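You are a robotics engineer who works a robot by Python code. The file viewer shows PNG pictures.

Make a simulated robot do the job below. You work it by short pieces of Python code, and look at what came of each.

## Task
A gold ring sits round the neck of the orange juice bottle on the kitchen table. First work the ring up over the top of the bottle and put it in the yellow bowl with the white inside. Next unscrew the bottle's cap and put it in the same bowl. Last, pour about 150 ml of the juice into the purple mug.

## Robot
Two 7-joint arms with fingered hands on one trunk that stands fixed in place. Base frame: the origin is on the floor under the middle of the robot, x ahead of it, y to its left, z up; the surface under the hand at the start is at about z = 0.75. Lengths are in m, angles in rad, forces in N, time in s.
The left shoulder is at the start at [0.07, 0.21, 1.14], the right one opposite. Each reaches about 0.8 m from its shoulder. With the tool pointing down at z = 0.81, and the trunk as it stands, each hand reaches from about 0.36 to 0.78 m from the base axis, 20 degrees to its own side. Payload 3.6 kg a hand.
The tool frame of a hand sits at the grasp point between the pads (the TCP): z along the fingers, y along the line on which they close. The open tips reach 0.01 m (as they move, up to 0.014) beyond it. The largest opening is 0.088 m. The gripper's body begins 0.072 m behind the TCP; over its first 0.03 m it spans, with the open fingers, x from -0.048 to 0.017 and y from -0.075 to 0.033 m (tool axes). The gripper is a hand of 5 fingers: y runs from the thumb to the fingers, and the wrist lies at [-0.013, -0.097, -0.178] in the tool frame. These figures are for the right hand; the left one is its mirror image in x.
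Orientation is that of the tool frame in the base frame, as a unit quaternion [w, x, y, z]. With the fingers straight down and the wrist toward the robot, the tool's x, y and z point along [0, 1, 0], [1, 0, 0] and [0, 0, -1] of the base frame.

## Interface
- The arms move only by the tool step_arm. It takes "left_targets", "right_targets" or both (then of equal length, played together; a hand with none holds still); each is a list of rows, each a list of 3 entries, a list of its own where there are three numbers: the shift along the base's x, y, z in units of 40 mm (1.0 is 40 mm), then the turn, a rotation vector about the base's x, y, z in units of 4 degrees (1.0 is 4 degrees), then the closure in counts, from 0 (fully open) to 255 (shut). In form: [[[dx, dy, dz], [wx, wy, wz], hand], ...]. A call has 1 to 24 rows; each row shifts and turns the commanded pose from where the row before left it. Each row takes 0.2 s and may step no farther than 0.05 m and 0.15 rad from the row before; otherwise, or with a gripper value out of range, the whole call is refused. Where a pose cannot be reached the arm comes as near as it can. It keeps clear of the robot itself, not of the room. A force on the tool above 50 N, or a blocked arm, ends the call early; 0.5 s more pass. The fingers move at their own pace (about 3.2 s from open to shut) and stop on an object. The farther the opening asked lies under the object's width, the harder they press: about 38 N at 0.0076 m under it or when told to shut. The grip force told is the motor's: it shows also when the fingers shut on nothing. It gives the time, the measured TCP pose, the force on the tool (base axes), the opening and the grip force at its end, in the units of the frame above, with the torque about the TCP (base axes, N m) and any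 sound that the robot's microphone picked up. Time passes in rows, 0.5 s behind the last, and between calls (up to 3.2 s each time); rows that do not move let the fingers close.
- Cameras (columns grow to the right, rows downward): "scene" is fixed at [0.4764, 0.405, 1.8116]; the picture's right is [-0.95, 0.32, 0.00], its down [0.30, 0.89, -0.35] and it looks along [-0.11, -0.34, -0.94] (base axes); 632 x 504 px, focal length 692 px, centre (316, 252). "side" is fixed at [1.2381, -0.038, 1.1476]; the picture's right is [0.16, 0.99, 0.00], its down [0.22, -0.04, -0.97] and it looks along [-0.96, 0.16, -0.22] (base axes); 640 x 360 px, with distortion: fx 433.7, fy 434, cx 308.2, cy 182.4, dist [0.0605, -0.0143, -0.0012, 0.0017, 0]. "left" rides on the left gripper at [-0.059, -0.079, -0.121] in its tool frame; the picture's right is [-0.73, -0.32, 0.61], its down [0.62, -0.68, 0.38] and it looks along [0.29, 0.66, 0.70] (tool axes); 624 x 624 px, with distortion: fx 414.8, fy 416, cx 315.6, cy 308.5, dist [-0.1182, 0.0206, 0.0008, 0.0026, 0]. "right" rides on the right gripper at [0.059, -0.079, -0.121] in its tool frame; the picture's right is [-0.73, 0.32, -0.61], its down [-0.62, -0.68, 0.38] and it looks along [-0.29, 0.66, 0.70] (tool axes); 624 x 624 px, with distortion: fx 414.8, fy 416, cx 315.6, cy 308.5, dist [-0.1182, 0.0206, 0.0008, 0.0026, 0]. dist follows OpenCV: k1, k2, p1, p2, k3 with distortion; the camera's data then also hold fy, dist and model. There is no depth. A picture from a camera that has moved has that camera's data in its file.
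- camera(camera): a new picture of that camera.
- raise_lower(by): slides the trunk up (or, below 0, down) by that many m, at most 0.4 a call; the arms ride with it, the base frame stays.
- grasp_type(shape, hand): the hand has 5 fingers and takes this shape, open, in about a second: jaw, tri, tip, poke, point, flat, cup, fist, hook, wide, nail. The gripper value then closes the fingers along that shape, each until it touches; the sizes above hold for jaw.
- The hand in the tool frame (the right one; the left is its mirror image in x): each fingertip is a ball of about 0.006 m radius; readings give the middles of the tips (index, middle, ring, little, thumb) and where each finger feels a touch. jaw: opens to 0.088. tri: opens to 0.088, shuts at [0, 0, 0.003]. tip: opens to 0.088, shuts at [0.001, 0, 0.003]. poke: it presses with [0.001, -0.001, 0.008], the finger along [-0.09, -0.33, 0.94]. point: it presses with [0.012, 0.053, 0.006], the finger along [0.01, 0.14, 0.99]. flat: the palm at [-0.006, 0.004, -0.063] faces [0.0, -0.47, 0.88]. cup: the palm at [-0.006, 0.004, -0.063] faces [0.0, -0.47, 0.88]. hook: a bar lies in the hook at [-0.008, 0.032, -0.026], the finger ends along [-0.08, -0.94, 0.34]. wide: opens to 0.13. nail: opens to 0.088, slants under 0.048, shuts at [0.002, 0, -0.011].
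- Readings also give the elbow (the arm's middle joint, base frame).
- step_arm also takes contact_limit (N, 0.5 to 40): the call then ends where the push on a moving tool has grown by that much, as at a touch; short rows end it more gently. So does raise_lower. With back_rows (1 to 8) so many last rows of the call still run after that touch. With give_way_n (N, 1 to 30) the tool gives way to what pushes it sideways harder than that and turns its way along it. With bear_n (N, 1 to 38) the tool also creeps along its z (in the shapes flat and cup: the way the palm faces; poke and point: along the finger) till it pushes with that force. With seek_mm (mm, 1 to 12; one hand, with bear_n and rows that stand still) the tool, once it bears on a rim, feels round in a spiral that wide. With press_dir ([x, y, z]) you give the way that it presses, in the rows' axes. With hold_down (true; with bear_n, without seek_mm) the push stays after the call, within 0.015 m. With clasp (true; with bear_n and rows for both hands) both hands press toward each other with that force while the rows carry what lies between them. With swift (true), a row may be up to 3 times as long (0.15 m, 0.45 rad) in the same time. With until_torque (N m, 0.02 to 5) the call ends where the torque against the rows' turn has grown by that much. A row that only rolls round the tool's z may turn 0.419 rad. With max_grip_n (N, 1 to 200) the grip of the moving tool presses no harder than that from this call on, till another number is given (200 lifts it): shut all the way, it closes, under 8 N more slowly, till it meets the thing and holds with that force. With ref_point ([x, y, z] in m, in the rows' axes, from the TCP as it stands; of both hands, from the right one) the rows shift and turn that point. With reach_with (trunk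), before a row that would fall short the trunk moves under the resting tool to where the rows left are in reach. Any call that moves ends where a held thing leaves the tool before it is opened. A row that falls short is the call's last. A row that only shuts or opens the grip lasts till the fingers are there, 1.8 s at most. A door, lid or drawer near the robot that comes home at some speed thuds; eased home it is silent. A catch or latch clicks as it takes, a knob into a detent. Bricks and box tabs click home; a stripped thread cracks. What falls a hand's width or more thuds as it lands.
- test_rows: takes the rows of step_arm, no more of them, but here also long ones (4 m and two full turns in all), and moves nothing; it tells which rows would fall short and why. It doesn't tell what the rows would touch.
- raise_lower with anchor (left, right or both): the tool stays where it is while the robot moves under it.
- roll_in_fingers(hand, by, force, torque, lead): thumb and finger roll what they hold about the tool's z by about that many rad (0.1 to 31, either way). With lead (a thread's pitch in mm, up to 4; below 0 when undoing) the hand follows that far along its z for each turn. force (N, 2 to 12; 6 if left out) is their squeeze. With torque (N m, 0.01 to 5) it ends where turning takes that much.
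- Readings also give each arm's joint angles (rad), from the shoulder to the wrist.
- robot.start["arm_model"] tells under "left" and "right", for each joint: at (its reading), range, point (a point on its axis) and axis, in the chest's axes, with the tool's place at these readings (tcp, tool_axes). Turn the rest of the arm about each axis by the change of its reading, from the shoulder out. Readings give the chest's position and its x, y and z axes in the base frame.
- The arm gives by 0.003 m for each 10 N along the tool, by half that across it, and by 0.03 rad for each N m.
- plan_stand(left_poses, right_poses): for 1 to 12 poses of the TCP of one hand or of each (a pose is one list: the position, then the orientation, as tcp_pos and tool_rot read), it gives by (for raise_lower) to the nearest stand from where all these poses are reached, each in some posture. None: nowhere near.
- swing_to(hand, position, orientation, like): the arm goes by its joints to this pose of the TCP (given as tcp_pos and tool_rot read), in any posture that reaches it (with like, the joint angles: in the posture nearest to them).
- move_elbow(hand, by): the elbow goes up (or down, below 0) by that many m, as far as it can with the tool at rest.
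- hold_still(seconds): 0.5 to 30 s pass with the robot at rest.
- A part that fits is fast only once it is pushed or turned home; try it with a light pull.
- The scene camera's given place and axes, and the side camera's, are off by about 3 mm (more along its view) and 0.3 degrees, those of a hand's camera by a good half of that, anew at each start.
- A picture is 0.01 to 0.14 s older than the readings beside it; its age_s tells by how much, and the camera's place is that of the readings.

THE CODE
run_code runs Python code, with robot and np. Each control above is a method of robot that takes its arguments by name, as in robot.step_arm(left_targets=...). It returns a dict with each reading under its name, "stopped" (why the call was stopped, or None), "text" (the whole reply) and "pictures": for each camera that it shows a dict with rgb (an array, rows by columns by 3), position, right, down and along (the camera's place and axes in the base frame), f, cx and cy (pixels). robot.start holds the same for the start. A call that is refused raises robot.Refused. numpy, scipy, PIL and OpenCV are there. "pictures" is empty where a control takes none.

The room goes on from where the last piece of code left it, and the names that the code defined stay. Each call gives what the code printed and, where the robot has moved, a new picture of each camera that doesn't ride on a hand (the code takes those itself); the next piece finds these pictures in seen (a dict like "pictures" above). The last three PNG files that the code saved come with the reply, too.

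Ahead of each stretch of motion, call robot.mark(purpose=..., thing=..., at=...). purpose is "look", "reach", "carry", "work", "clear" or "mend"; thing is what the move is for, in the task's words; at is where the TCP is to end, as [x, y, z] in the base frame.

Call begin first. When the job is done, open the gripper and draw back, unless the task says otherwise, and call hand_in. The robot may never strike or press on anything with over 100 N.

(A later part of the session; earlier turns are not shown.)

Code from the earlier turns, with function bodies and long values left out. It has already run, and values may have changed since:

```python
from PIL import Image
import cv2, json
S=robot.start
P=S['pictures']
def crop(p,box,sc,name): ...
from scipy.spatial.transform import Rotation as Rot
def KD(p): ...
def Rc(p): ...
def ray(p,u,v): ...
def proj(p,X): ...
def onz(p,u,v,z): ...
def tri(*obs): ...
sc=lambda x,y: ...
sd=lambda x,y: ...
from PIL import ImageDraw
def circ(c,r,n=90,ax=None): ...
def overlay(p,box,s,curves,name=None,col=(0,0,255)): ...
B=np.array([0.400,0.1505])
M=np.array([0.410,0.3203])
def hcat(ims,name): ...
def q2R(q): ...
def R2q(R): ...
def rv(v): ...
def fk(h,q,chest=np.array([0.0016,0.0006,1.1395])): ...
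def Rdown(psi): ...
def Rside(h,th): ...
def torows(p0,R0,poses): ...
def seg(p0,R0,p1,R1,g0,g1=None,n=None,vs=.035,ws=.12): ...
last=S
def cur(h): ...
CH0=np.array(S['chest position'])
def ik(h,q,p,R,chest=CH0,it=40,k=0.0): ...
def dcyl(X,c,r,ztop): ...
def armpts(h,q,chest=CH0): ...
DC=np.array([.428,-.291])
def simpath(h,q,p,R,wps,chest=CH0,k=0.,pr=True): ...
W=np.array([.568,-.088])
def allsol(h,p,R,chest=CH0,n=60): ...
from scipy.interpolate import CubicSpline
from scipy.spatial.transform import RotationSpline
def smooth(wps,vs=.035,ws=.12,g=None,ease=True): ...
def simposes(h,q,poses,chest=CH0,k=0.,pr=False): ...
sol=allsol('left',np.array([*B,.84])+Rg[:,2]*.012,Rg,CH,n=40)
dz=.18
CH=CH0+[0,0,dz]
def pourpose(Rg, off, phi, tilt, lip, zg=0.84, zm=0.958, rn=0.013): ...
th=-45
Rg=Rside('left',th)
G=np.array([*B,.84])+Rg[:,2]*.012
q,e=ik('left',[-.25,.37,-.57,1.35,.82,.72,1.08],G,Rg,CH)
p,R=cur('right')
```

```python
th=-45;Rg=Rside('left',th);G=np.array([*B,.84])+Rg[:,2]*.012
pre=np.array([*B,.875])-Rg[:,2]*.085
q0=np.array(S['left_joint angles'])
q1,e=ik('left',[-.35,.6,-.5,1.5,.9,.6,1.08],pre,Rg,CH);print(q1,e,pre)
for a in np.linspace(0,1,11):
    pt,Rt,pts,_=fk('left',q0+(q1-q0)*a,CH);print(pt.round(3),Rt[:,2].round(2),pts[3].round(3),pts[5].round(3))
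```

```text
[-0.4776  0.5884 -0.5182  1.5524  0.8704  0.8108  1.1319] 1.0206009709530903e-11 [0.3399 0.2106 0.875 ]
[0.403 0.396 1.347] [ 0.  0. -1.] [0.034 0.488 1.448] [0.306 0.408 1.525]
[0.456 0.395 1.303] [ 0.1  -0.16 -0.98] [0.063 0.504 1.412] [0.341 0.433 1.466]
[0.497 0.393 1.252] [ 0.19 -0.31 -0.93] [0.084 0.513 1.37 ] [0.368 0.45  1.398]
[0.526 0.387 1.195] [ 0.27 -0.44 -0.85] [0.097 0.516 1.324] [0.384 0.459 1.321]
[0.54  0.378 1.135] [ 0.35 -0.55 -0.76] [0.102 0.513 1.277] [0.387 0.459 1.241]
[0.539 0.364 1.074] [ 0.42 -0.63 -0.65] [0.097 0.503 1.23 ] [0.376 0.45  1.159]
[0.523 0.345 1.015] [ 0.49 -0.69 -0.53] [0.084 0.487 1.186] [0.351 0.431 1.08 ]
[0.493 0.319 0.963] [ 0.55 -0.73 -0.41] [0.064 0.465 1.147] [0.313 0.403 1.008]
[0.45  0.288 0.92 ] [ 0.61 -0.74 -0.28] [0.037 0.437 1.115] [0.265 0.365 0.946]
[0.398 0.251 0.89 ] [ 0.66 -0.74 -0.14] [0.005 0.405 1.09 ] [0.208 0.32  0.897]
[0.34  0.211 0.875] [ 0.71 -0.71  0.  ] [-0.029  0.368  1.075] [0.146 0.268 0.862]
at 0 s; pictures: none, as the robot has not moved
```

```python
def show(r,hs=('left','right')):
    global last
    last=r
    print('t',r.get('time'),'stopped',r['stopped'],'chest',r.get('chest position'))
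    for k,v in r.items():
        if k in('text','pictures','stopped','time','chest position','chest axes','trunk travel left (down, up)'):continue
        if any(k.startswith(h) for h in hs) or not k.startswith(('left','right')):print(' ',k,v)
pre=np.array([*B,.91])-Rg[:,2]*.085
q1,e=ik('left',q1,pre,Rg,CH)
robot.mark(purpose='reach',thing='orange juice bottle',at=G.tolist())
r=robot.raise_lower(by=.18)
r=robot.grasp_type(shape='wide',hand='left')
r=robot.swing_to(hand='left',position=pre.tolist(),orientation=R2q(Rg),like=q1.tolist())
show(r)
def cam(n): return robot.camera(camera=n)['pictures'][n]
L1=cam('left')
cs=[circ([*B,.9605],.0155,30),circ([*B,.942],.0155,30),circ([*B,.9246],.036),circ([*B,.909],.036),circ([*B,.88],.04),circ([*B,.755],.04)]
overlay(L1,(0,0,624,624),2,cs,'a.png')
```

```text
t 7.1 stopped None chest [0.0018, 0.0003, 1.3195]
  left_tcp_pos [0.3408, 0.2107, 0.9093]
  left_tool_rot [0.653, 0.271, 0.653, -0.271]
  left_wrist_force [0.4, -0.6, -0.5]
  left_torque [-0.01, 0.03, -0.02]
  left_opening 0.1301
  left_gripper_force 0.0
  left_shape wide
  left_fingertips [[-0.0043, 0.0702, -0.0119], [0.0092, 0.0709, -0.0113], [0.0234, 0.0716, -0.0143], [0.0392, 0.0649, -0.0304], [0.0003, -0.0706, -0.0128]]
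  left_joint angles [-0.574, 0.613, -0.431, 1.73, 0.909, 0.728, 1.056]
  left_elbow [-0.048, 0.3773, 1.0873]
  right_tcp_pos [0.5881, -0.0483, 1.3363]
  right_tool_rot [0.001, 0.707, 0.707, -0.001]
  right_wrist_force [-0.1, 0.6, 0.2]
  right_torque [-0.03, -0.01, -0.03]
  right_opening 0.0875
  right_gripper_force 0.2
  right_shape jaw
  right_fingertips [[0.0046, 0.0488, 0.0016], [-0.0088, 0.0495, 0.003], [-0.0229, 0.0501, 0.0001], [-0.0355, 0.048, -0.0165], [0.0005, -0.0501, 0.0009]]
  right_joint angles [2.068, 0.391, -1.66, 1.454, -1.691, 1.412, -2.065]
  right_elbow [0.331, -0.2996, 1.456]
at 7 s; pictures: scene, side, a.png
```

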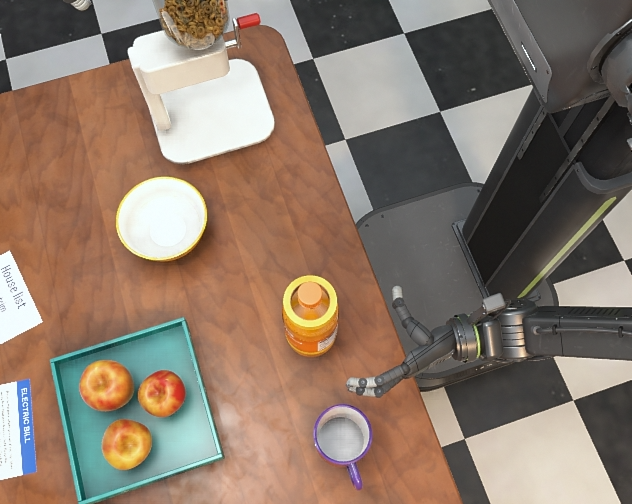

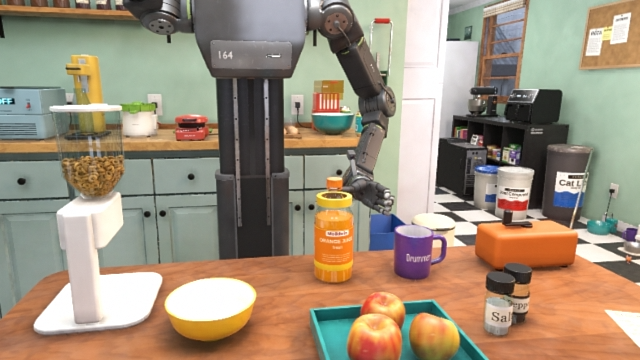

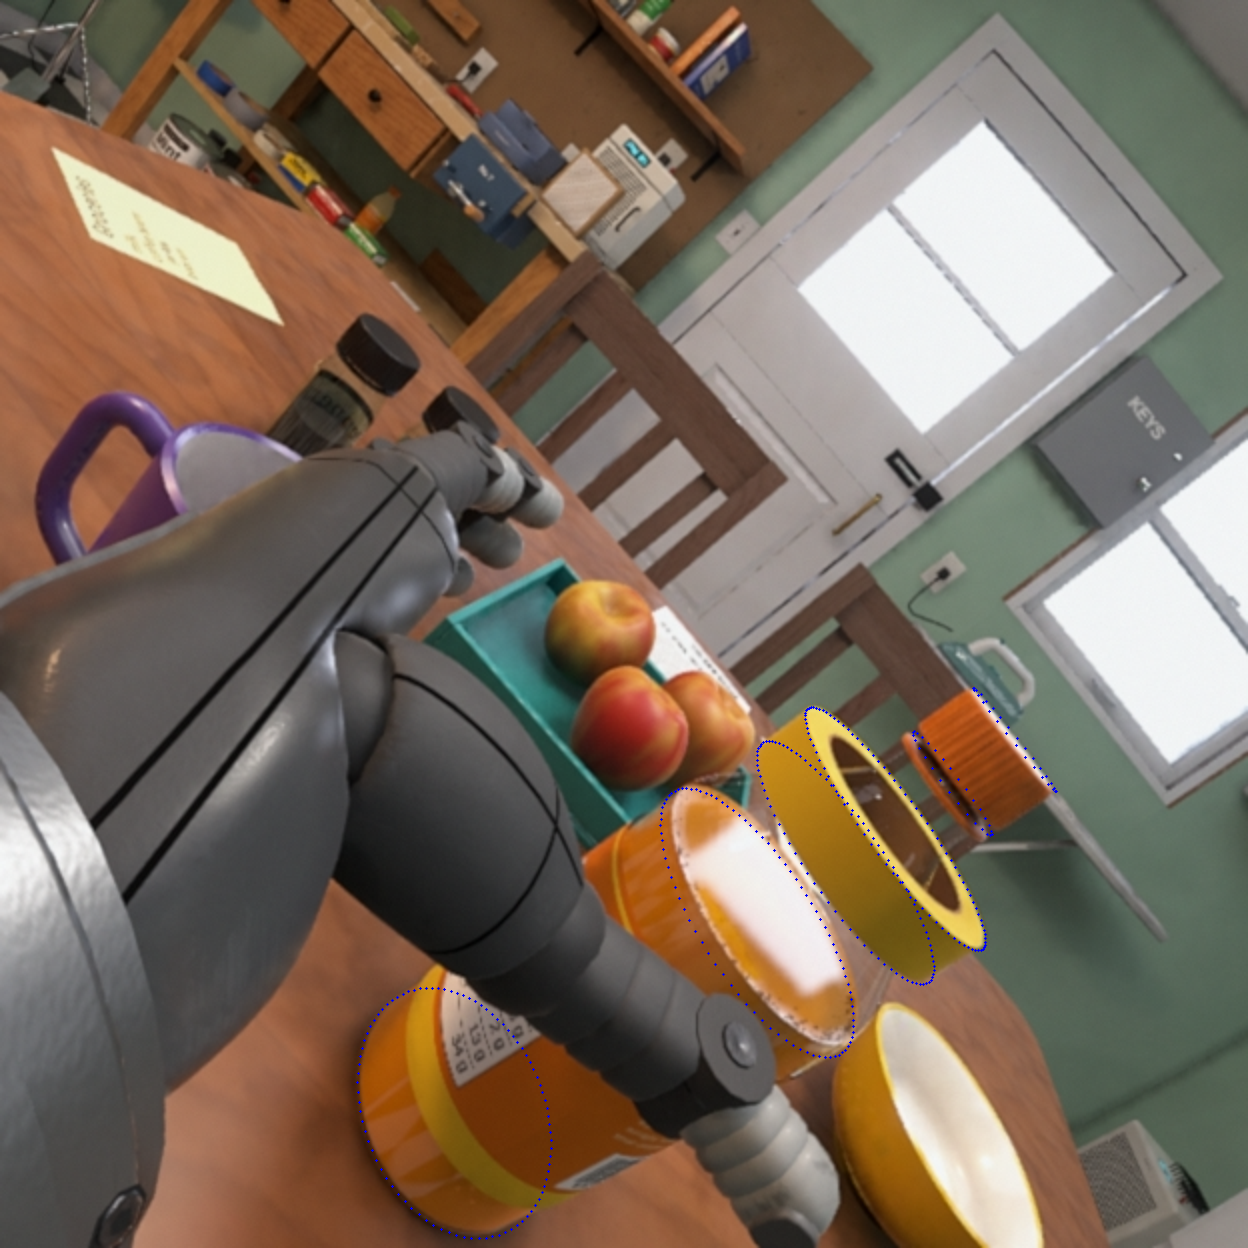

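```python
p,R=cur('left')
cs=[circ(p-R[:,2]*.012,.04),np.array([p])]+[np.array(last['left_fingertips'])@R.T+p]+[np.array([[.006,.004,-.063]])@R.T+p]
overlay(seen['scene'],(330,270,540,420),6,cs,'a.png')
def upright(pic,target,fov=.35,size=900,up=(0,0,1)):
    o=np.array(pic['position']);a=np.array(target)-o;a/=np.linalg.norm(a);r=np.cross(a,up);r/=np.linalg.norm(r);d=np.cross(a,r)
    f=size/2/fov;u,v=np.meshgrid(np.arange(size),np.arange(size))
    X=o+a+((u-size/2)/f)[...,None]*r+((v-size/2)/f)[...,None]*d
    K,D=KD(pic);Y=(X-o)@Rc(pic).T;x=Y[...,0]/Y[...,2];y=Y[...,1]/Y[...,2];r2=x*x+y*y;k=1+D[0]*r2+D[1]*r2*r2
    xd=x*k+2*D[2]*x*y+D[3]*(r2+2*x*x);yd=y*k+D[2]*(r2+2*y*y)+2*D[3]*x*y
    im=cv2.remap(np.asarray(pic['rgb']).astype(np.uint8),(K[0,0]*xd+K[0,2]).astype(np.float32),(K[1,1]*yd+K[1,2]).astype(np.float32),cv2.INTER_CUBIC)
    return dict(rgb=im,position=o,right=r,down=d,along=a,f=f,cx=size/2,cy=size/2)
U=upright(L1,[*B,.91],.35)
Image.fromarray(U['rgb']).save('b.png')
```

```text
at 7 s; pictures: a.png, b.png
```

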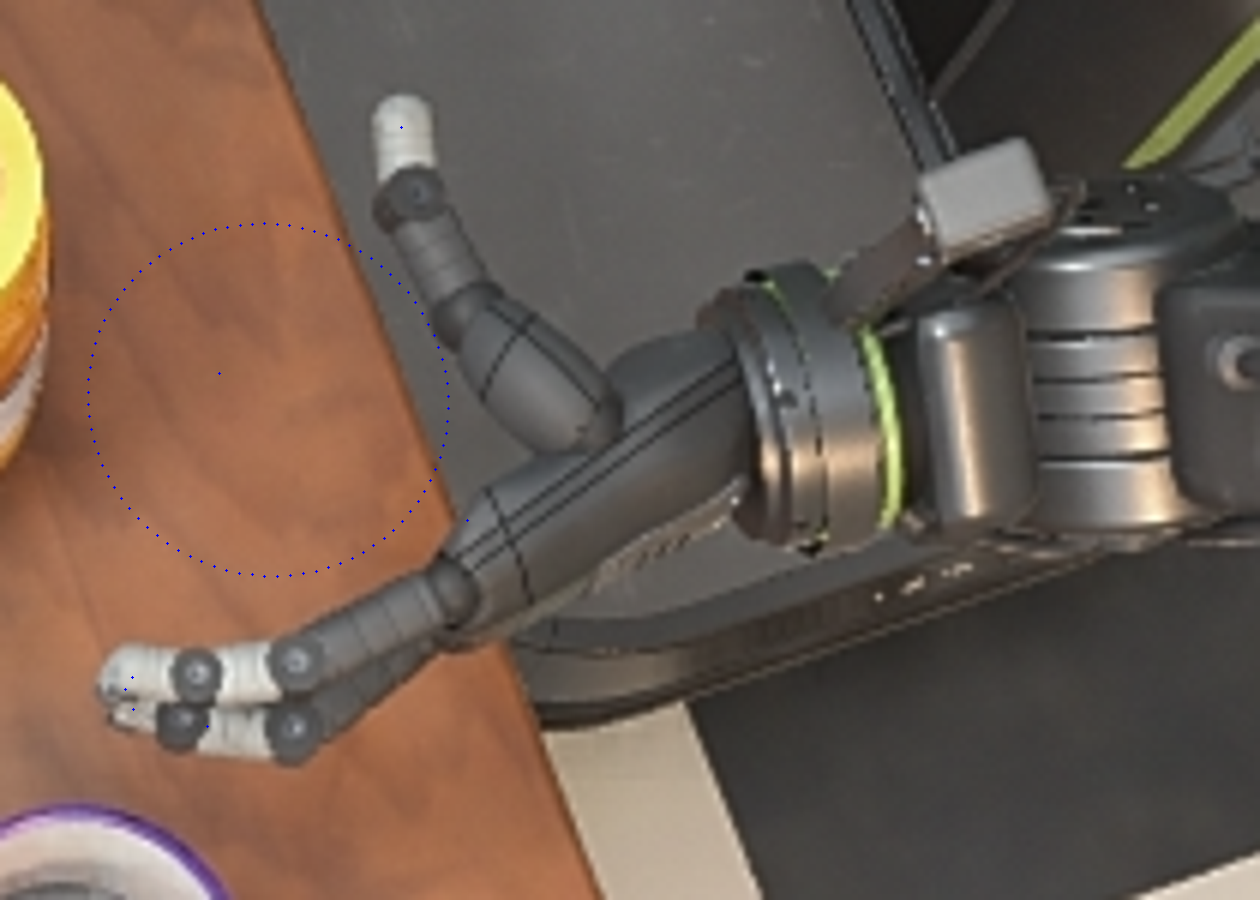

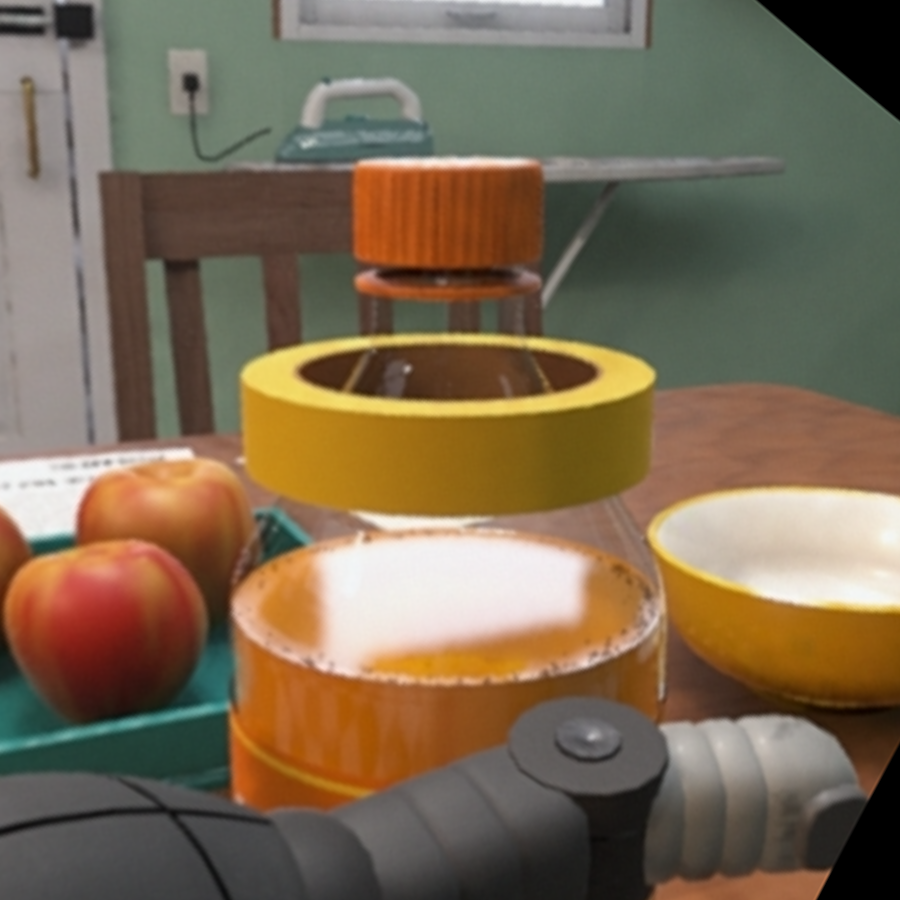

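```python
def planeview(pic,p,R,x0=0.,size=700,half=.1):
    u,v=np.meshgrid(np.arange(size),np.arange(size))
    y=(u/size*2-1)*half; z=-(v/size*2-1)*half-.03
    X=p+x0*R[:,0]+y[...,None]*R[:,1]+z[...,None]*R[:,2]
    K,D=KD(pic);Y=(X-pic['position'])@Rc(pic).T;x=Y[...,0]/Y[...,2];y=Y[...,1]/Y[...,2];r2=x*x+y*y;k=1+D[0]*r2+D[1]*r2*r2
    xd=x*k+2*D[2]*x*y+D[3]*(r2+2*x*x);yd=y*k+D[2]*(r2+2*y*y)+2*D[3]*x*y
    im=Image.fromarray(cv2.remap(np.asarray(pic['rgb']).astype(np.uint8),(K[0,0]*xd+K[0,2]).astype(np.float32),(K[1,1]*yd+K[1,2]).astype(np.float32),cv2.INTER_CUBIC))
    d=ImageDraw.Draw(im);f=lambda y,z:((y/half+1)/2*size,(-(z+.03)/half+1)/2*size)
    for yy in np.arange(-.08,.081,.02):
        for zz in np.arange(-.1,.061,.02):
            a=f(yy,zz);d.ellipse([a[0]-2,a[1]-2,a[0]+2,a[1]+2],fill=(255,0,0) if abs(yy)+abs(zz)<1e-6 else (0,255,255))
    a=f(-.04,.032);b=f(.04,-.048);d.ellipse([*a,*b],outline=(0,0,255))
    return im
a=planeview(P['left'],np.array(S['left_tcp_pos']),q2R(S['left_tool_rot']))
b=planeview(L1,*cur('left'))
c=planeview(P['scene'],np.array(S['right_tcp_pos']),q2R(S['right_tool_rot']))
d=planeview(seen['scene'],*cur('left'))
hcat([a,b],'a.png');hcat([c,d],'b.png')
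```

```text
at 7 s; pictures: a.png, b.png
```

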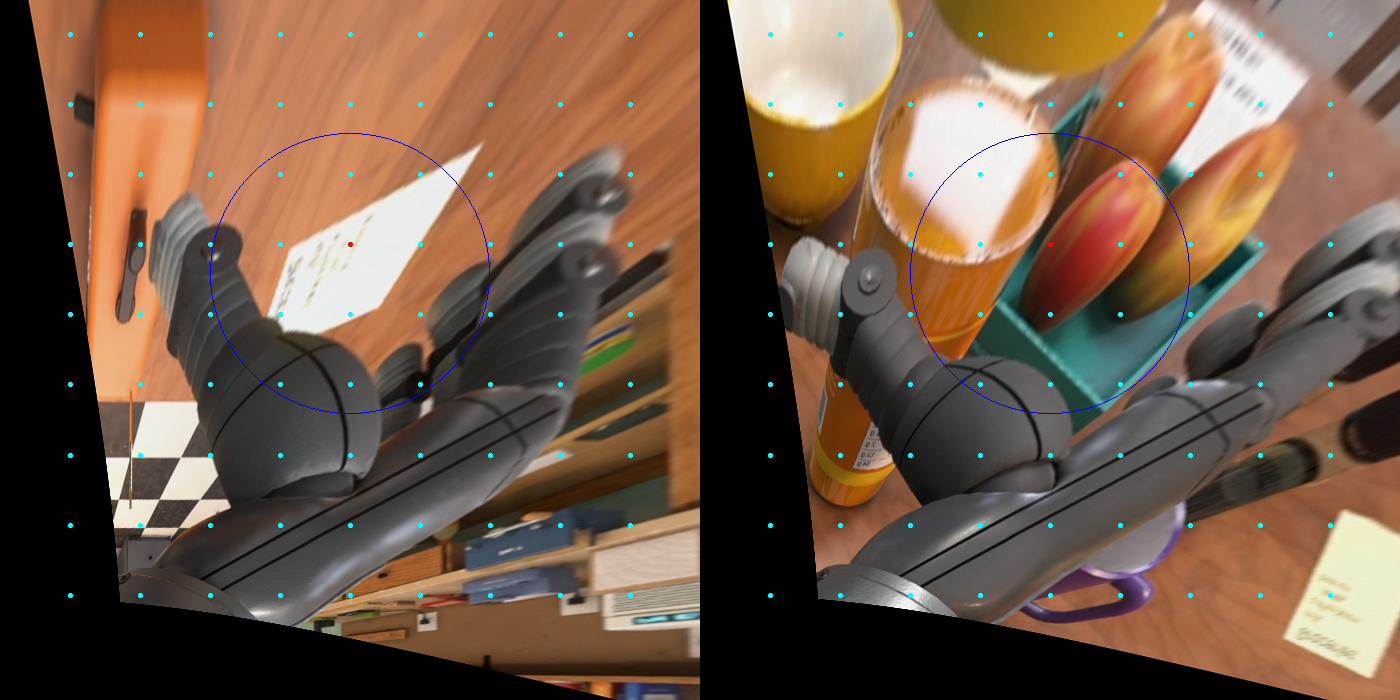

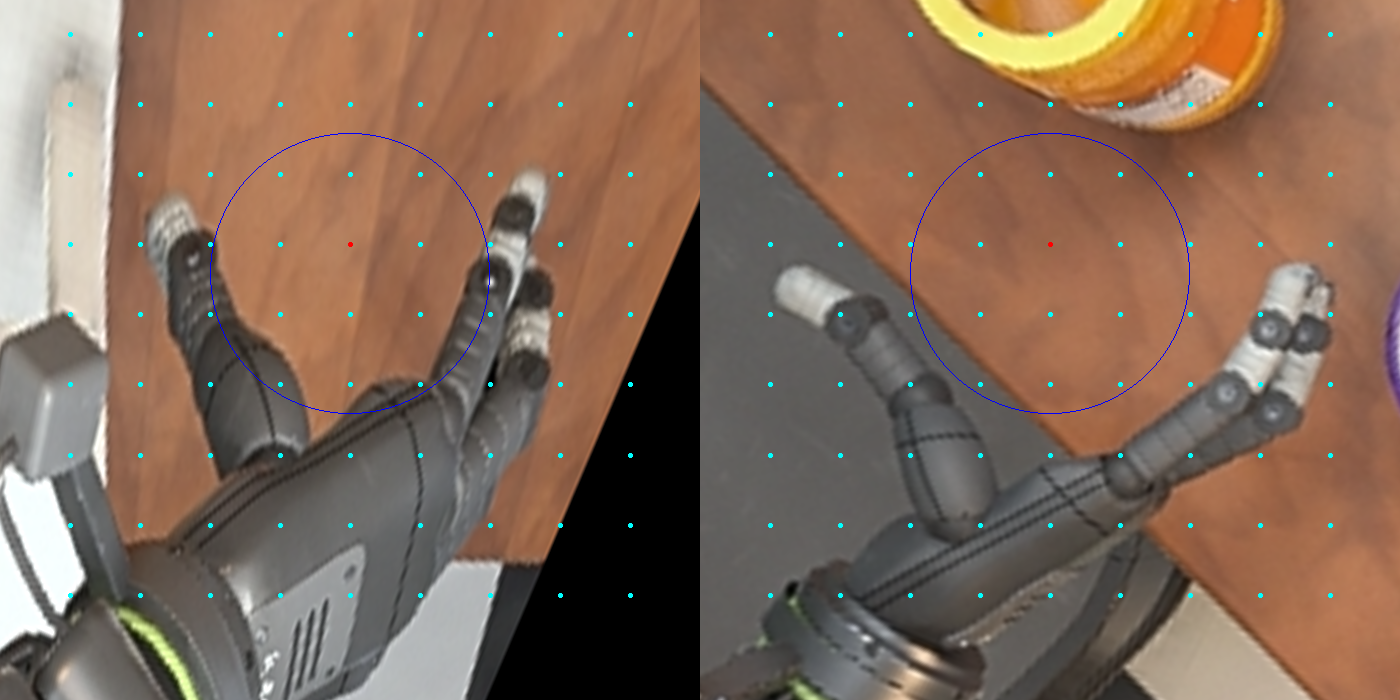

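```python
G=np.array([*B,.84])+Rg[:,2]*.009-Rg[:,1]*.004
r=robot.grasp_type(shape='tri',hand='right');last=r
print(r['right_fingertips'])
pl,Rl=cur('left');pr,Rr=cur('right')
def resample(wps,n,g):
    ps=np.array([w[0] for w in wps],float);Rs=Rot.from_matrix([w[1] for w in wps])
    d=[max(np.linalg.norm(ps[i+1]-ps[i])/.035,(Rs[i+1]*Rs[i].inv()).magnitude()/.12,1e-3) for i in range(len(wps)-1)]
    t=np.r_[0,np.cumsum(d)];cs=CubicSpline(t,ps,bc_type='natural');rs=RotationSpline(t,Rs)
    w=np.ones(n);w[0]=.5;w[-1]=.3;w[-2]=.6
    tt=np.cumsum(w)/w.sum()*t[-1];gs=np.interp(tt,t,g if np.ndim(g) else [g]*len(t))
    return [(cs(a),rs(a).as_matrix(),gg) for a,gg in zip(tt,gs)]
n=14
pL=resample([(pl,Rl),(G-Rg[:,2]*.055+[0,0,.013],Rg),(G,Rg)],n,0)
pR=resample([(pr,Rr),([.43,.12,1.10],Rdown(17)),([*B,1.0],Rdown(20))],n,0)
rl,rr=torows(pl,Rl,pL),torows(pr,Rr,pR)
t=robot.test_rows(left_targets=rl,right_targets=rr)['text'];print(t)
print(np.array([a[0] for a in pL]))
if t.startswith('every row'):
    robot.mark(purpose='reach',thing='orange juice bottle',at=G.tolist())
    r=robot.step_arm(left_targets=rl,right_targets=rr);show(r)
    L2=cam('left');R2=cam('right')
    cs=[circ([*B,.9605],.0155,30),circ([*B,.9435],.0155,30),circ([*B,.9246],.036),circ([*B,.909],.036),circ([*B,.88],.04)]
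    overlay(L2,(0,0,624,624),1.5,cs,'a.png');overlay(R2,(0,0,624,624),2,cs,'b.png')
    planeview(cam('scene'),*cur('left')).save('c.png')
```

```text
[[0.0064, 0.0488, 0.0027], [-0.0075, 0.0501, 0.0026], [-0.0207, -0.0059, -0.0419], [-0.0314, -0.007, -0.0467], [0.0005, -0.0501, 0.0009]]
every row is in reach
left fingertips at the last pose, as now bent (base frame): [[0.444, 0.199, 0.846], [0.445, 0.199, 0.832], [0.444, 0.202, 0.818], [0.427, 0.209, 0.802], [0.343, 0.1, 0.841]]
right fingertips at the last pose, as now bent (base frame): [[0.442, 0.174, 0.998], [0.448, 0.161, 0.997], [0.4, 0.128, 1.042], [0.402, 0.12, 1.047], [0.351, 0.133, 0.999]]
[[0.3421 0.2089 0.9045]
 [0.3447 0.205  0.8947]
 [0.3475 0.201  0.8852]
 [0.3507 0.1968 0.8762]
 [0.3542 0.1922 0.8679]
 [0.3583 0.1873 0.8607]
 [0.3631 0.1819 0.8546]
 [0.3686 0.1759 0.8498]
 [0.3749 0.1695 0.8463]
 [0.3818 0.1626 0.8439]
 [0.389  0.1554 0.8421]
 [0.3966 0.148  0.8409]
 [0.4012 0.1436 0.8403]
 [0.4035 0.1413 0.84  ]]
t 12.3 stopped None chest [0.0019, 0.0008, 1.3199]
  left_tcp_pos [0.4041, 0.1412, 0.8409]
  left_tool_rot [0.653, 0.271, 0.653, -0.271]
  left_wrist_force [0.1, 0.5, -0.1]
  left_torque [-0.02, -0.02, 0.0]
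  left_opening 0.1301
  left_gripper_force 0.0
  left_shape wide
  left_fingertips [[-0.0043, 0.0702, -0.0119], [0.0092, 0.0709, -0.0113], [0.0234, 0.0716, -0.0143], [0.0392, 0.0649, -0.0304], [0.0003, -0.0706, -0.0128]]
  left_joint angles [-0.241, 0.36, -0.592, 1.306, 0.803, 0.761, 1.1]
  left_elbow [0.0231, 0.3034, 1.0284]
  right_tcp_pos [0.3996, 0.1509, 0.9986]
  right_tool_rot [-0.003, 0.573, 0.82, 0.001]
  right_wrist_force [-0.1, -0.5, -0.8]
  right_torque [0.02, -0.01, -0.05]
  right_opening 0.0866
  right_gripper_force 0.0
  right_shape tri
  right_fingertips [[0.0064, 0.0488, 0.0027], [-0.0075, 0.0501, 0.0026], [-0.0209, -0.0061, -0.0457], [-0.0305, -0.0069, -0.052], [0.0005, -0.0501, 0.0009]]
  right_joint angles [1.48, -0.065, -1.955, 1.789, -2.428, 1.281, -1.37]
  right_elbow [0.3716, -0.1615, 1.279]
  left joints allow a turn about the tool's z of [0.698, -0.698]
  right joints allow a turn about the tool's z of [0.698, -1.745]
at 12 s; pictures: scene, side, a.png, b.png, c.png
```

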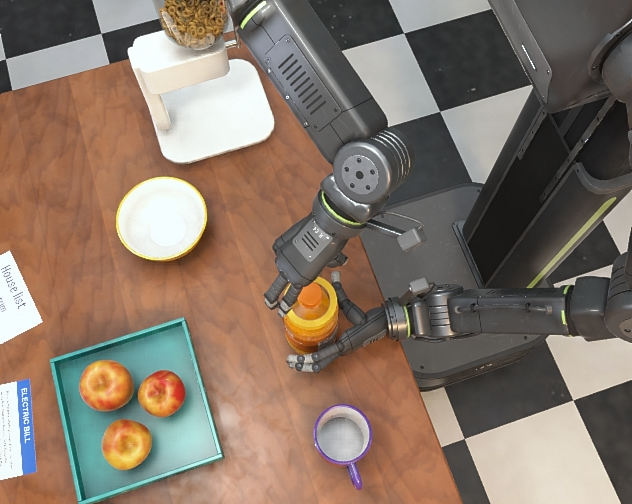

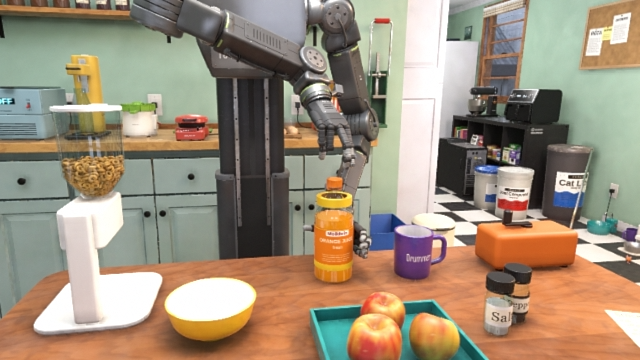

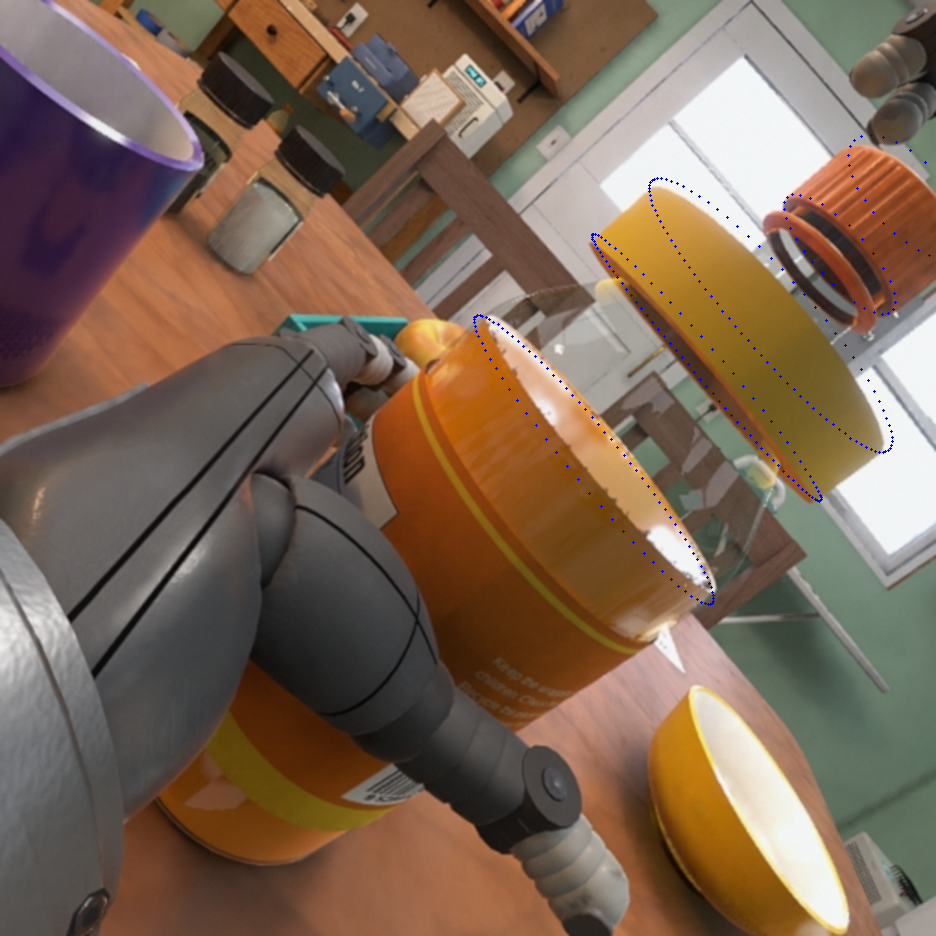

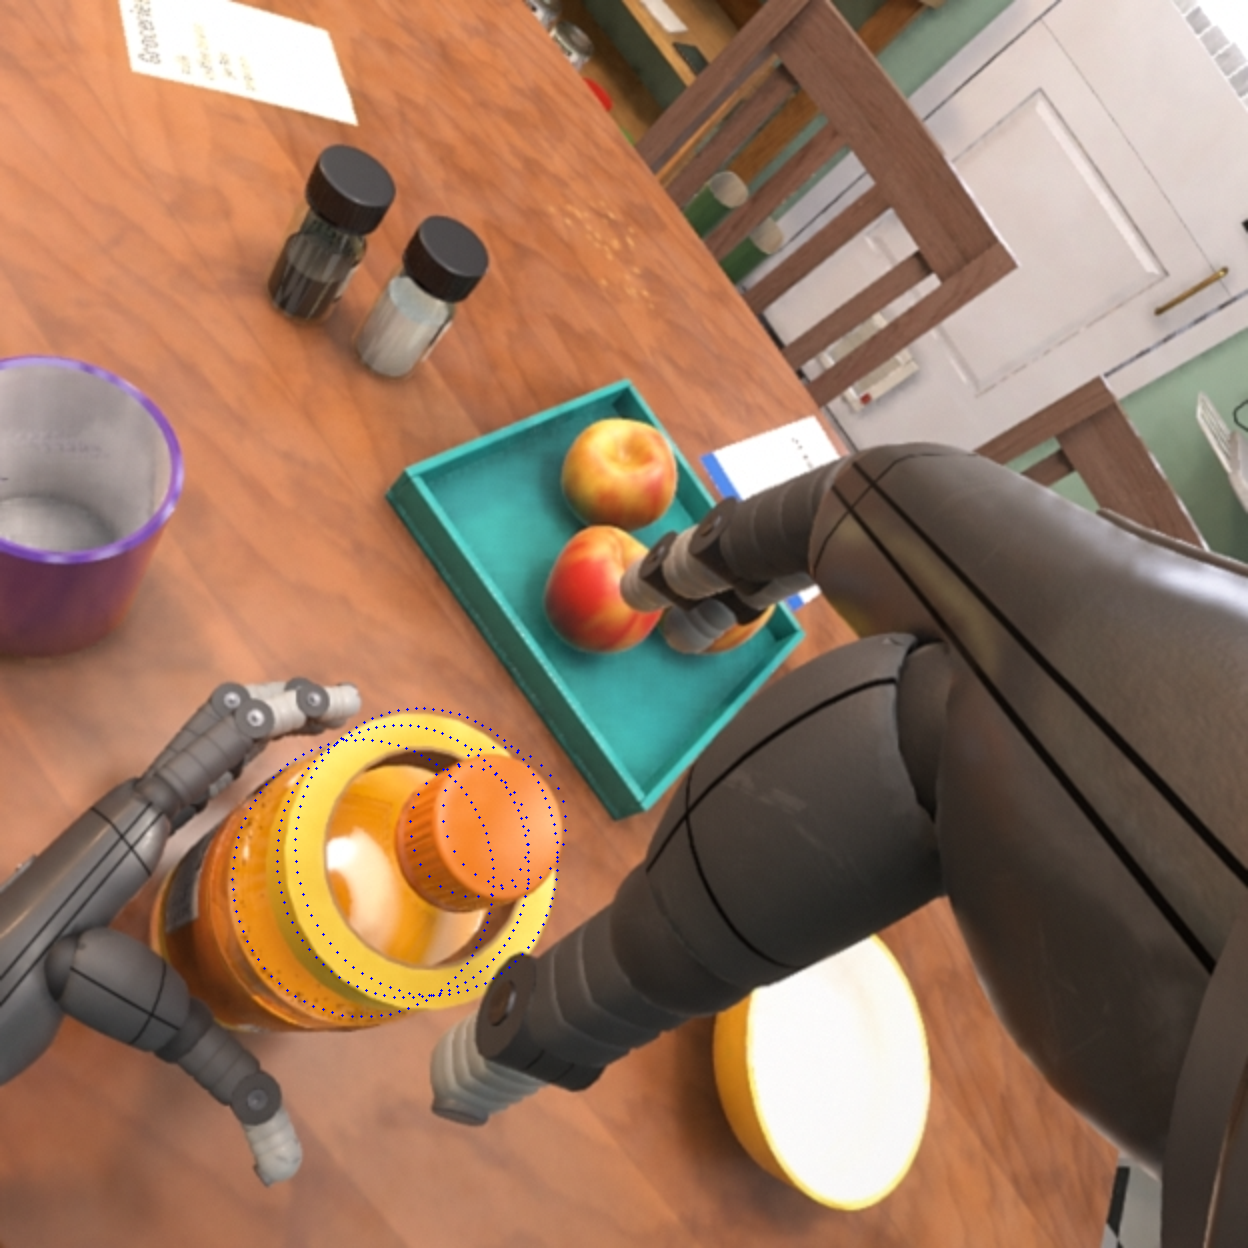

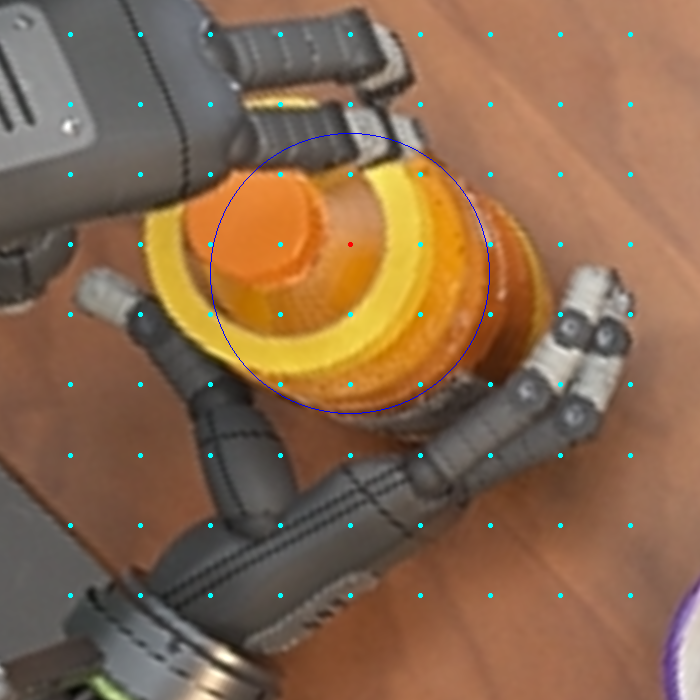

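```python
Z=[0,0,0]
r=robot.step_arm(left_targets=[[Z,Z,255]]*2);show(r,('left',))
L3=cam('left');R3=cam('right')
overlay(L3,(0,0,624,624),1.5,cs,'a.png');overlay(R3,(0,300,330,624),3.5,cs,'b.png')
crop(cam('side'),(290,90,400,295),6,'c.png')
```

```text
t 15.2 stopped None chest [0.0029, 0.0013, 1.319]
  left_tcp_pos [0.4041, 0.1415, 0.8409]
  left_tool_rot [0.653, 0.274, 0.653, -0.268]
  left_wrist_force [0.4, 1.5, 0.1]
  left_mean force [0.23, 0.96, -0.08]
  left_torque [0.22, -0.13, 0.0]
  left_opening 0.0729
  left_gripper_force 38.7
  left_shape wide
  left_fingertips [[-0.0035, 0.0468, 0.0012], [0.009, 0.044, 0.0037], [0.0228, 0.0445, 0.0002], [0.0355, 0.0478, -0.0156], [-0.0017, -0.0398, 0.0034]]
  left_touch [[-0.006, 0.042, -0.0178], [0.0083, 0.0427, 0.0022], [0.0224, 0.0404, -0.0001], [0.0371, 0.0329, -0.0302], [-0.0022, -0.0351, -0.0177]]
  left_joint angles [-0.241, 0.36, -0.59, 1.302, 0.799, 0.766, 1.094]
  left_elbow [0.0231, 0.3034, 1.0284]
  left joints allow a turn about the tool's z of [0.698, -0.698]
at 15 s; pictures: scene, side, a.png, b.png, c.png
```

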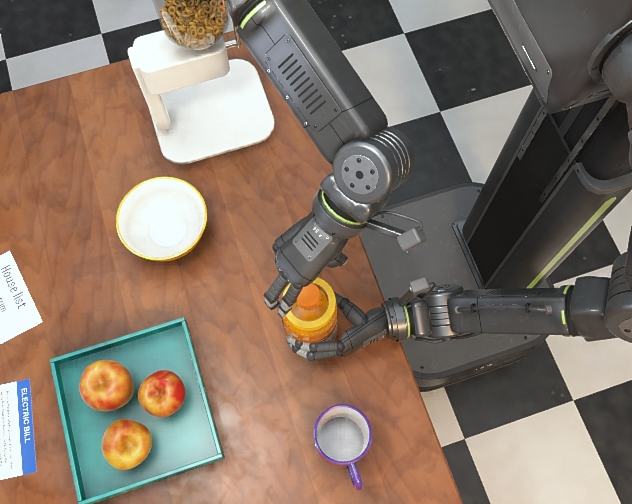

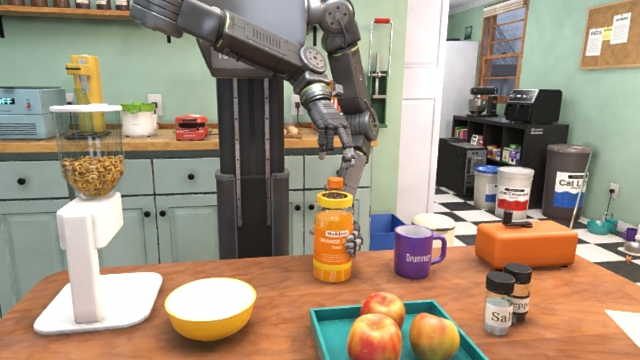

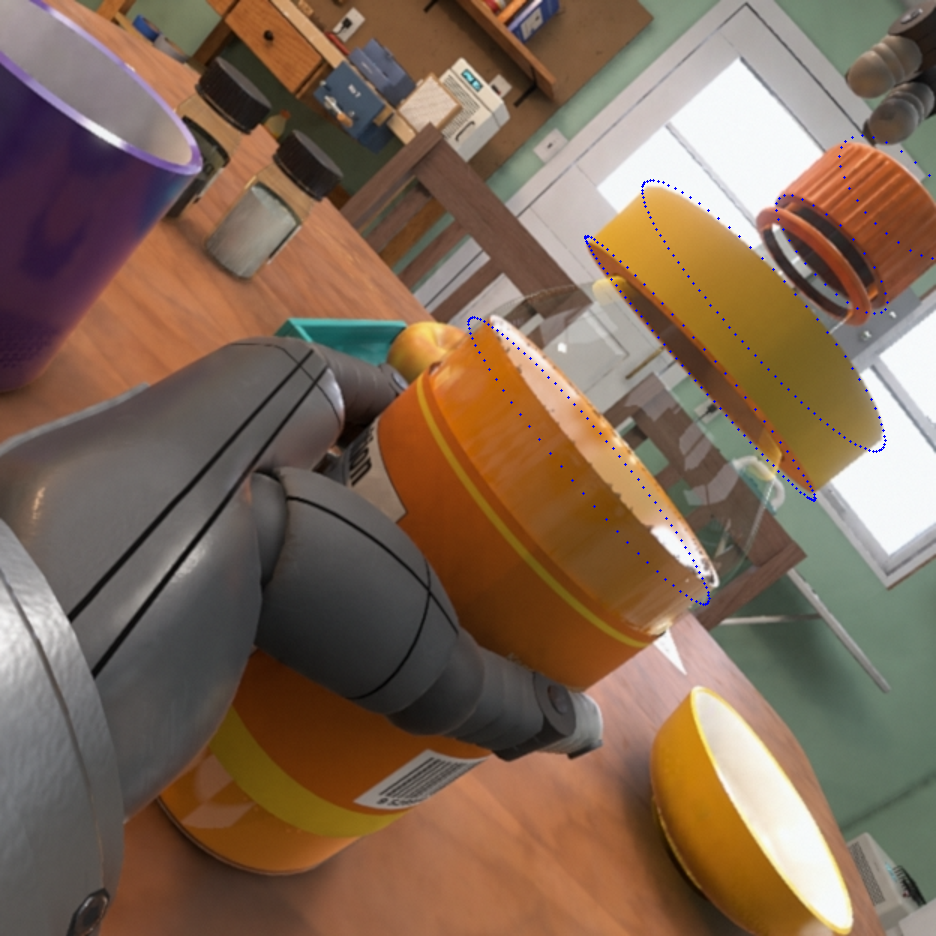

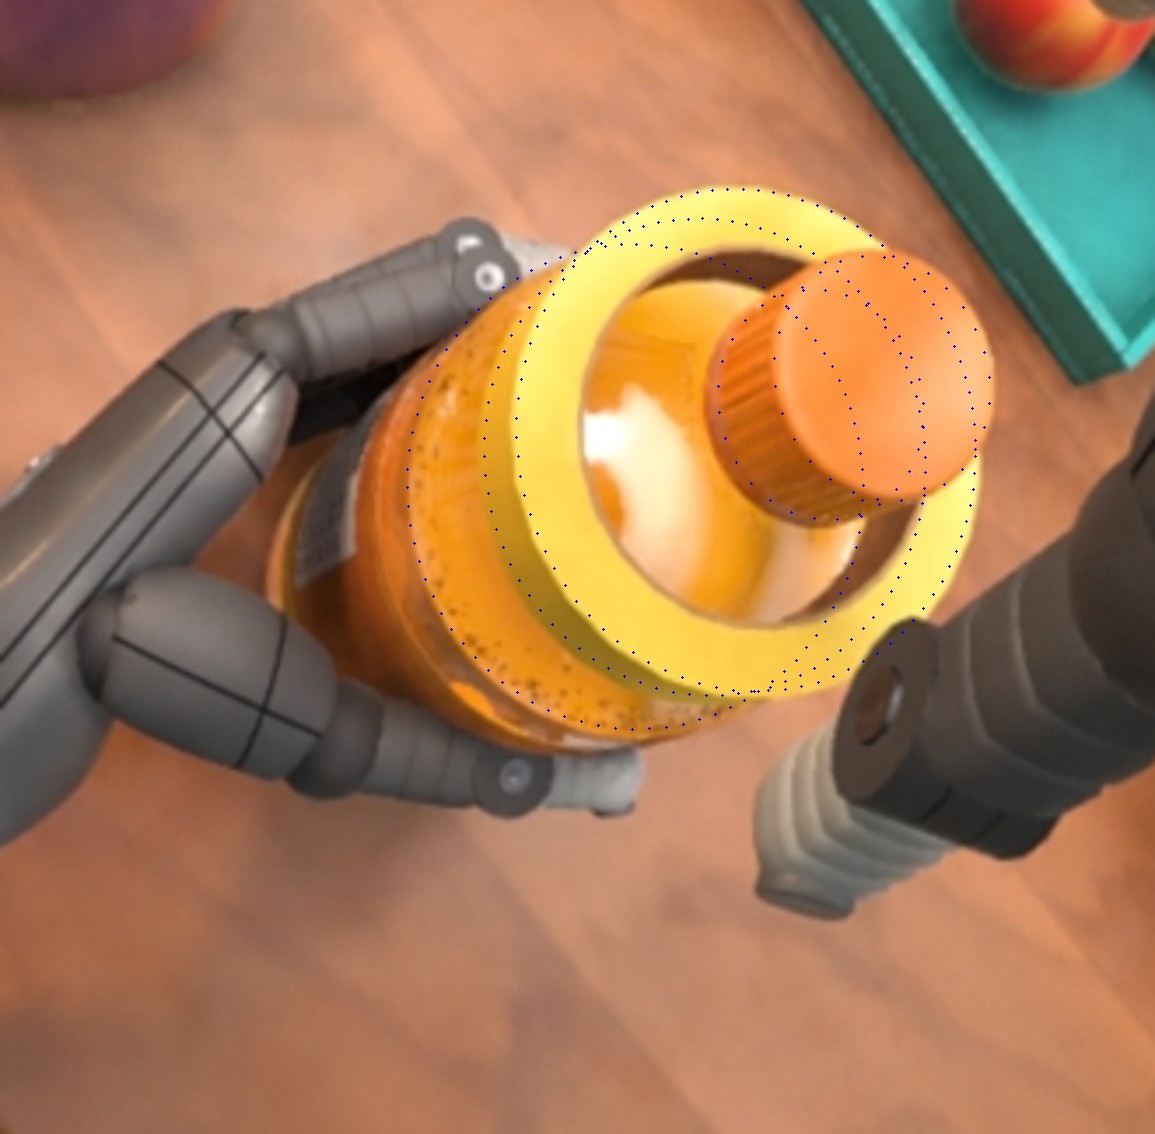

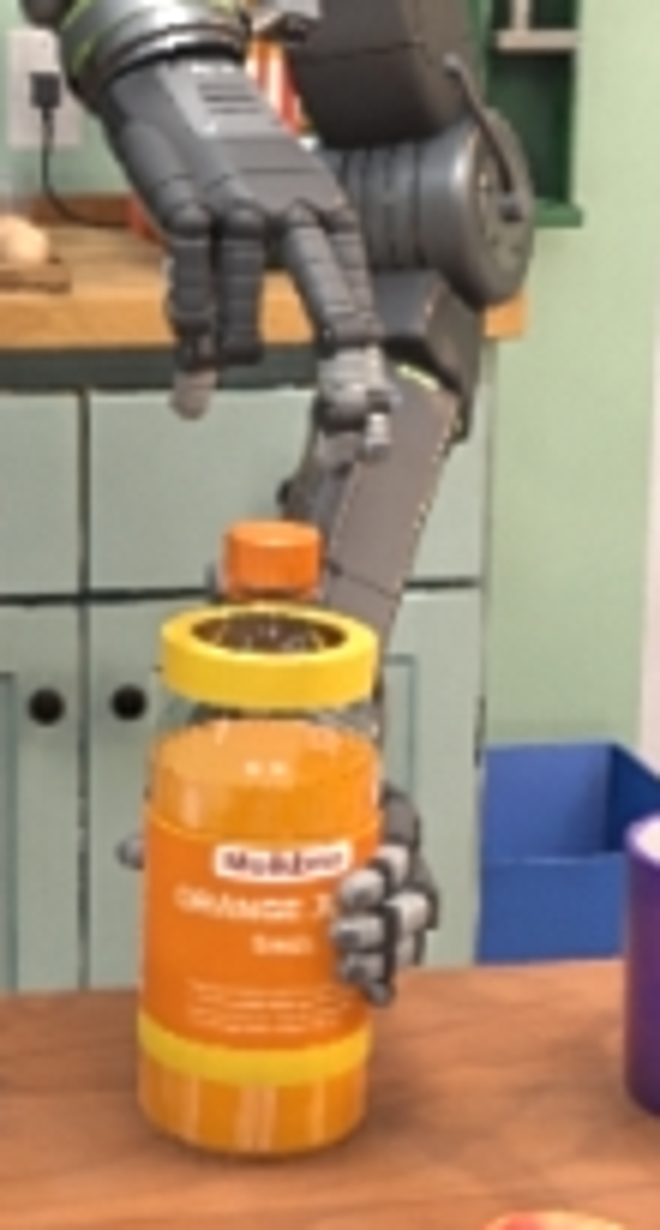

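```python
Rr0=Rdown(20);Gr=np.array([*B,.9205])-Rr0[:,0]*.0038
cmd={'left':(G,Rg),'right':(np.array([*B,1.0]),Rr0)}
def go(h,poses,**kw):
    rows=torows(*cmd[h],poses)
    r=robot.step_arm(**{h+'_targets':rows},**kw)
    cmd[h]=(np.array(poses[-1][0],float),poses[-1][1])
    show(r,(h,))
    if r['stopped']: cmd[h]=cur(h)
    return r
robot.mark(purpose='reach',thing='gold ring',at=Gr.tolist())
r=go('right',[(Gr+[0,0,z],Rr0,0) for z in (.066,.046,.028,.015,.006,0)])
L4=cam('left');R4=cam('right')
overlay(L4,(250,0,624,374),3,cs,'a.png');overlay(R4,(0,200,424,624),2.5,cs,'b.png')
crop(cam('side'),(290,120,400,260),7,'c.png')
```

```text
t 17.0 stopped None chest [0.0026, 0.001, 1.3193]
  right_tcp_pos [0.3987, 0.1457, 0.9205]
  right_tool_rot [-0.002, 0.572, 0.82, 0.0]
  right_wrist_force [-0.3, 0.5, -0.8]
  right_torque [0.04, 0.02, 0.0]
  right_opening 0.0866
  right_gripper_force 0.0
  right_shape tri
  right_fingertips [[0.0064, 0.0488, 0.0027], [-0.0075, 0.0501, 0.0026], [-0.0209, -0.0061, -0.0457], [-0.0305, -0.0069, -0.052], [0.0005, -0.0501, 0.0009]]
  right_joint angles [1.19, -0.03, -1.937, 1.639, -2.672, 1.258, -1.475]
  right_elbow [0.3495, -0.1768, 1.1941]
  right joints allow a turn about the tool's z of [0.698, -1.222]
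at 17 s; pictures: scene, side, a.png, b.png, c.png
```

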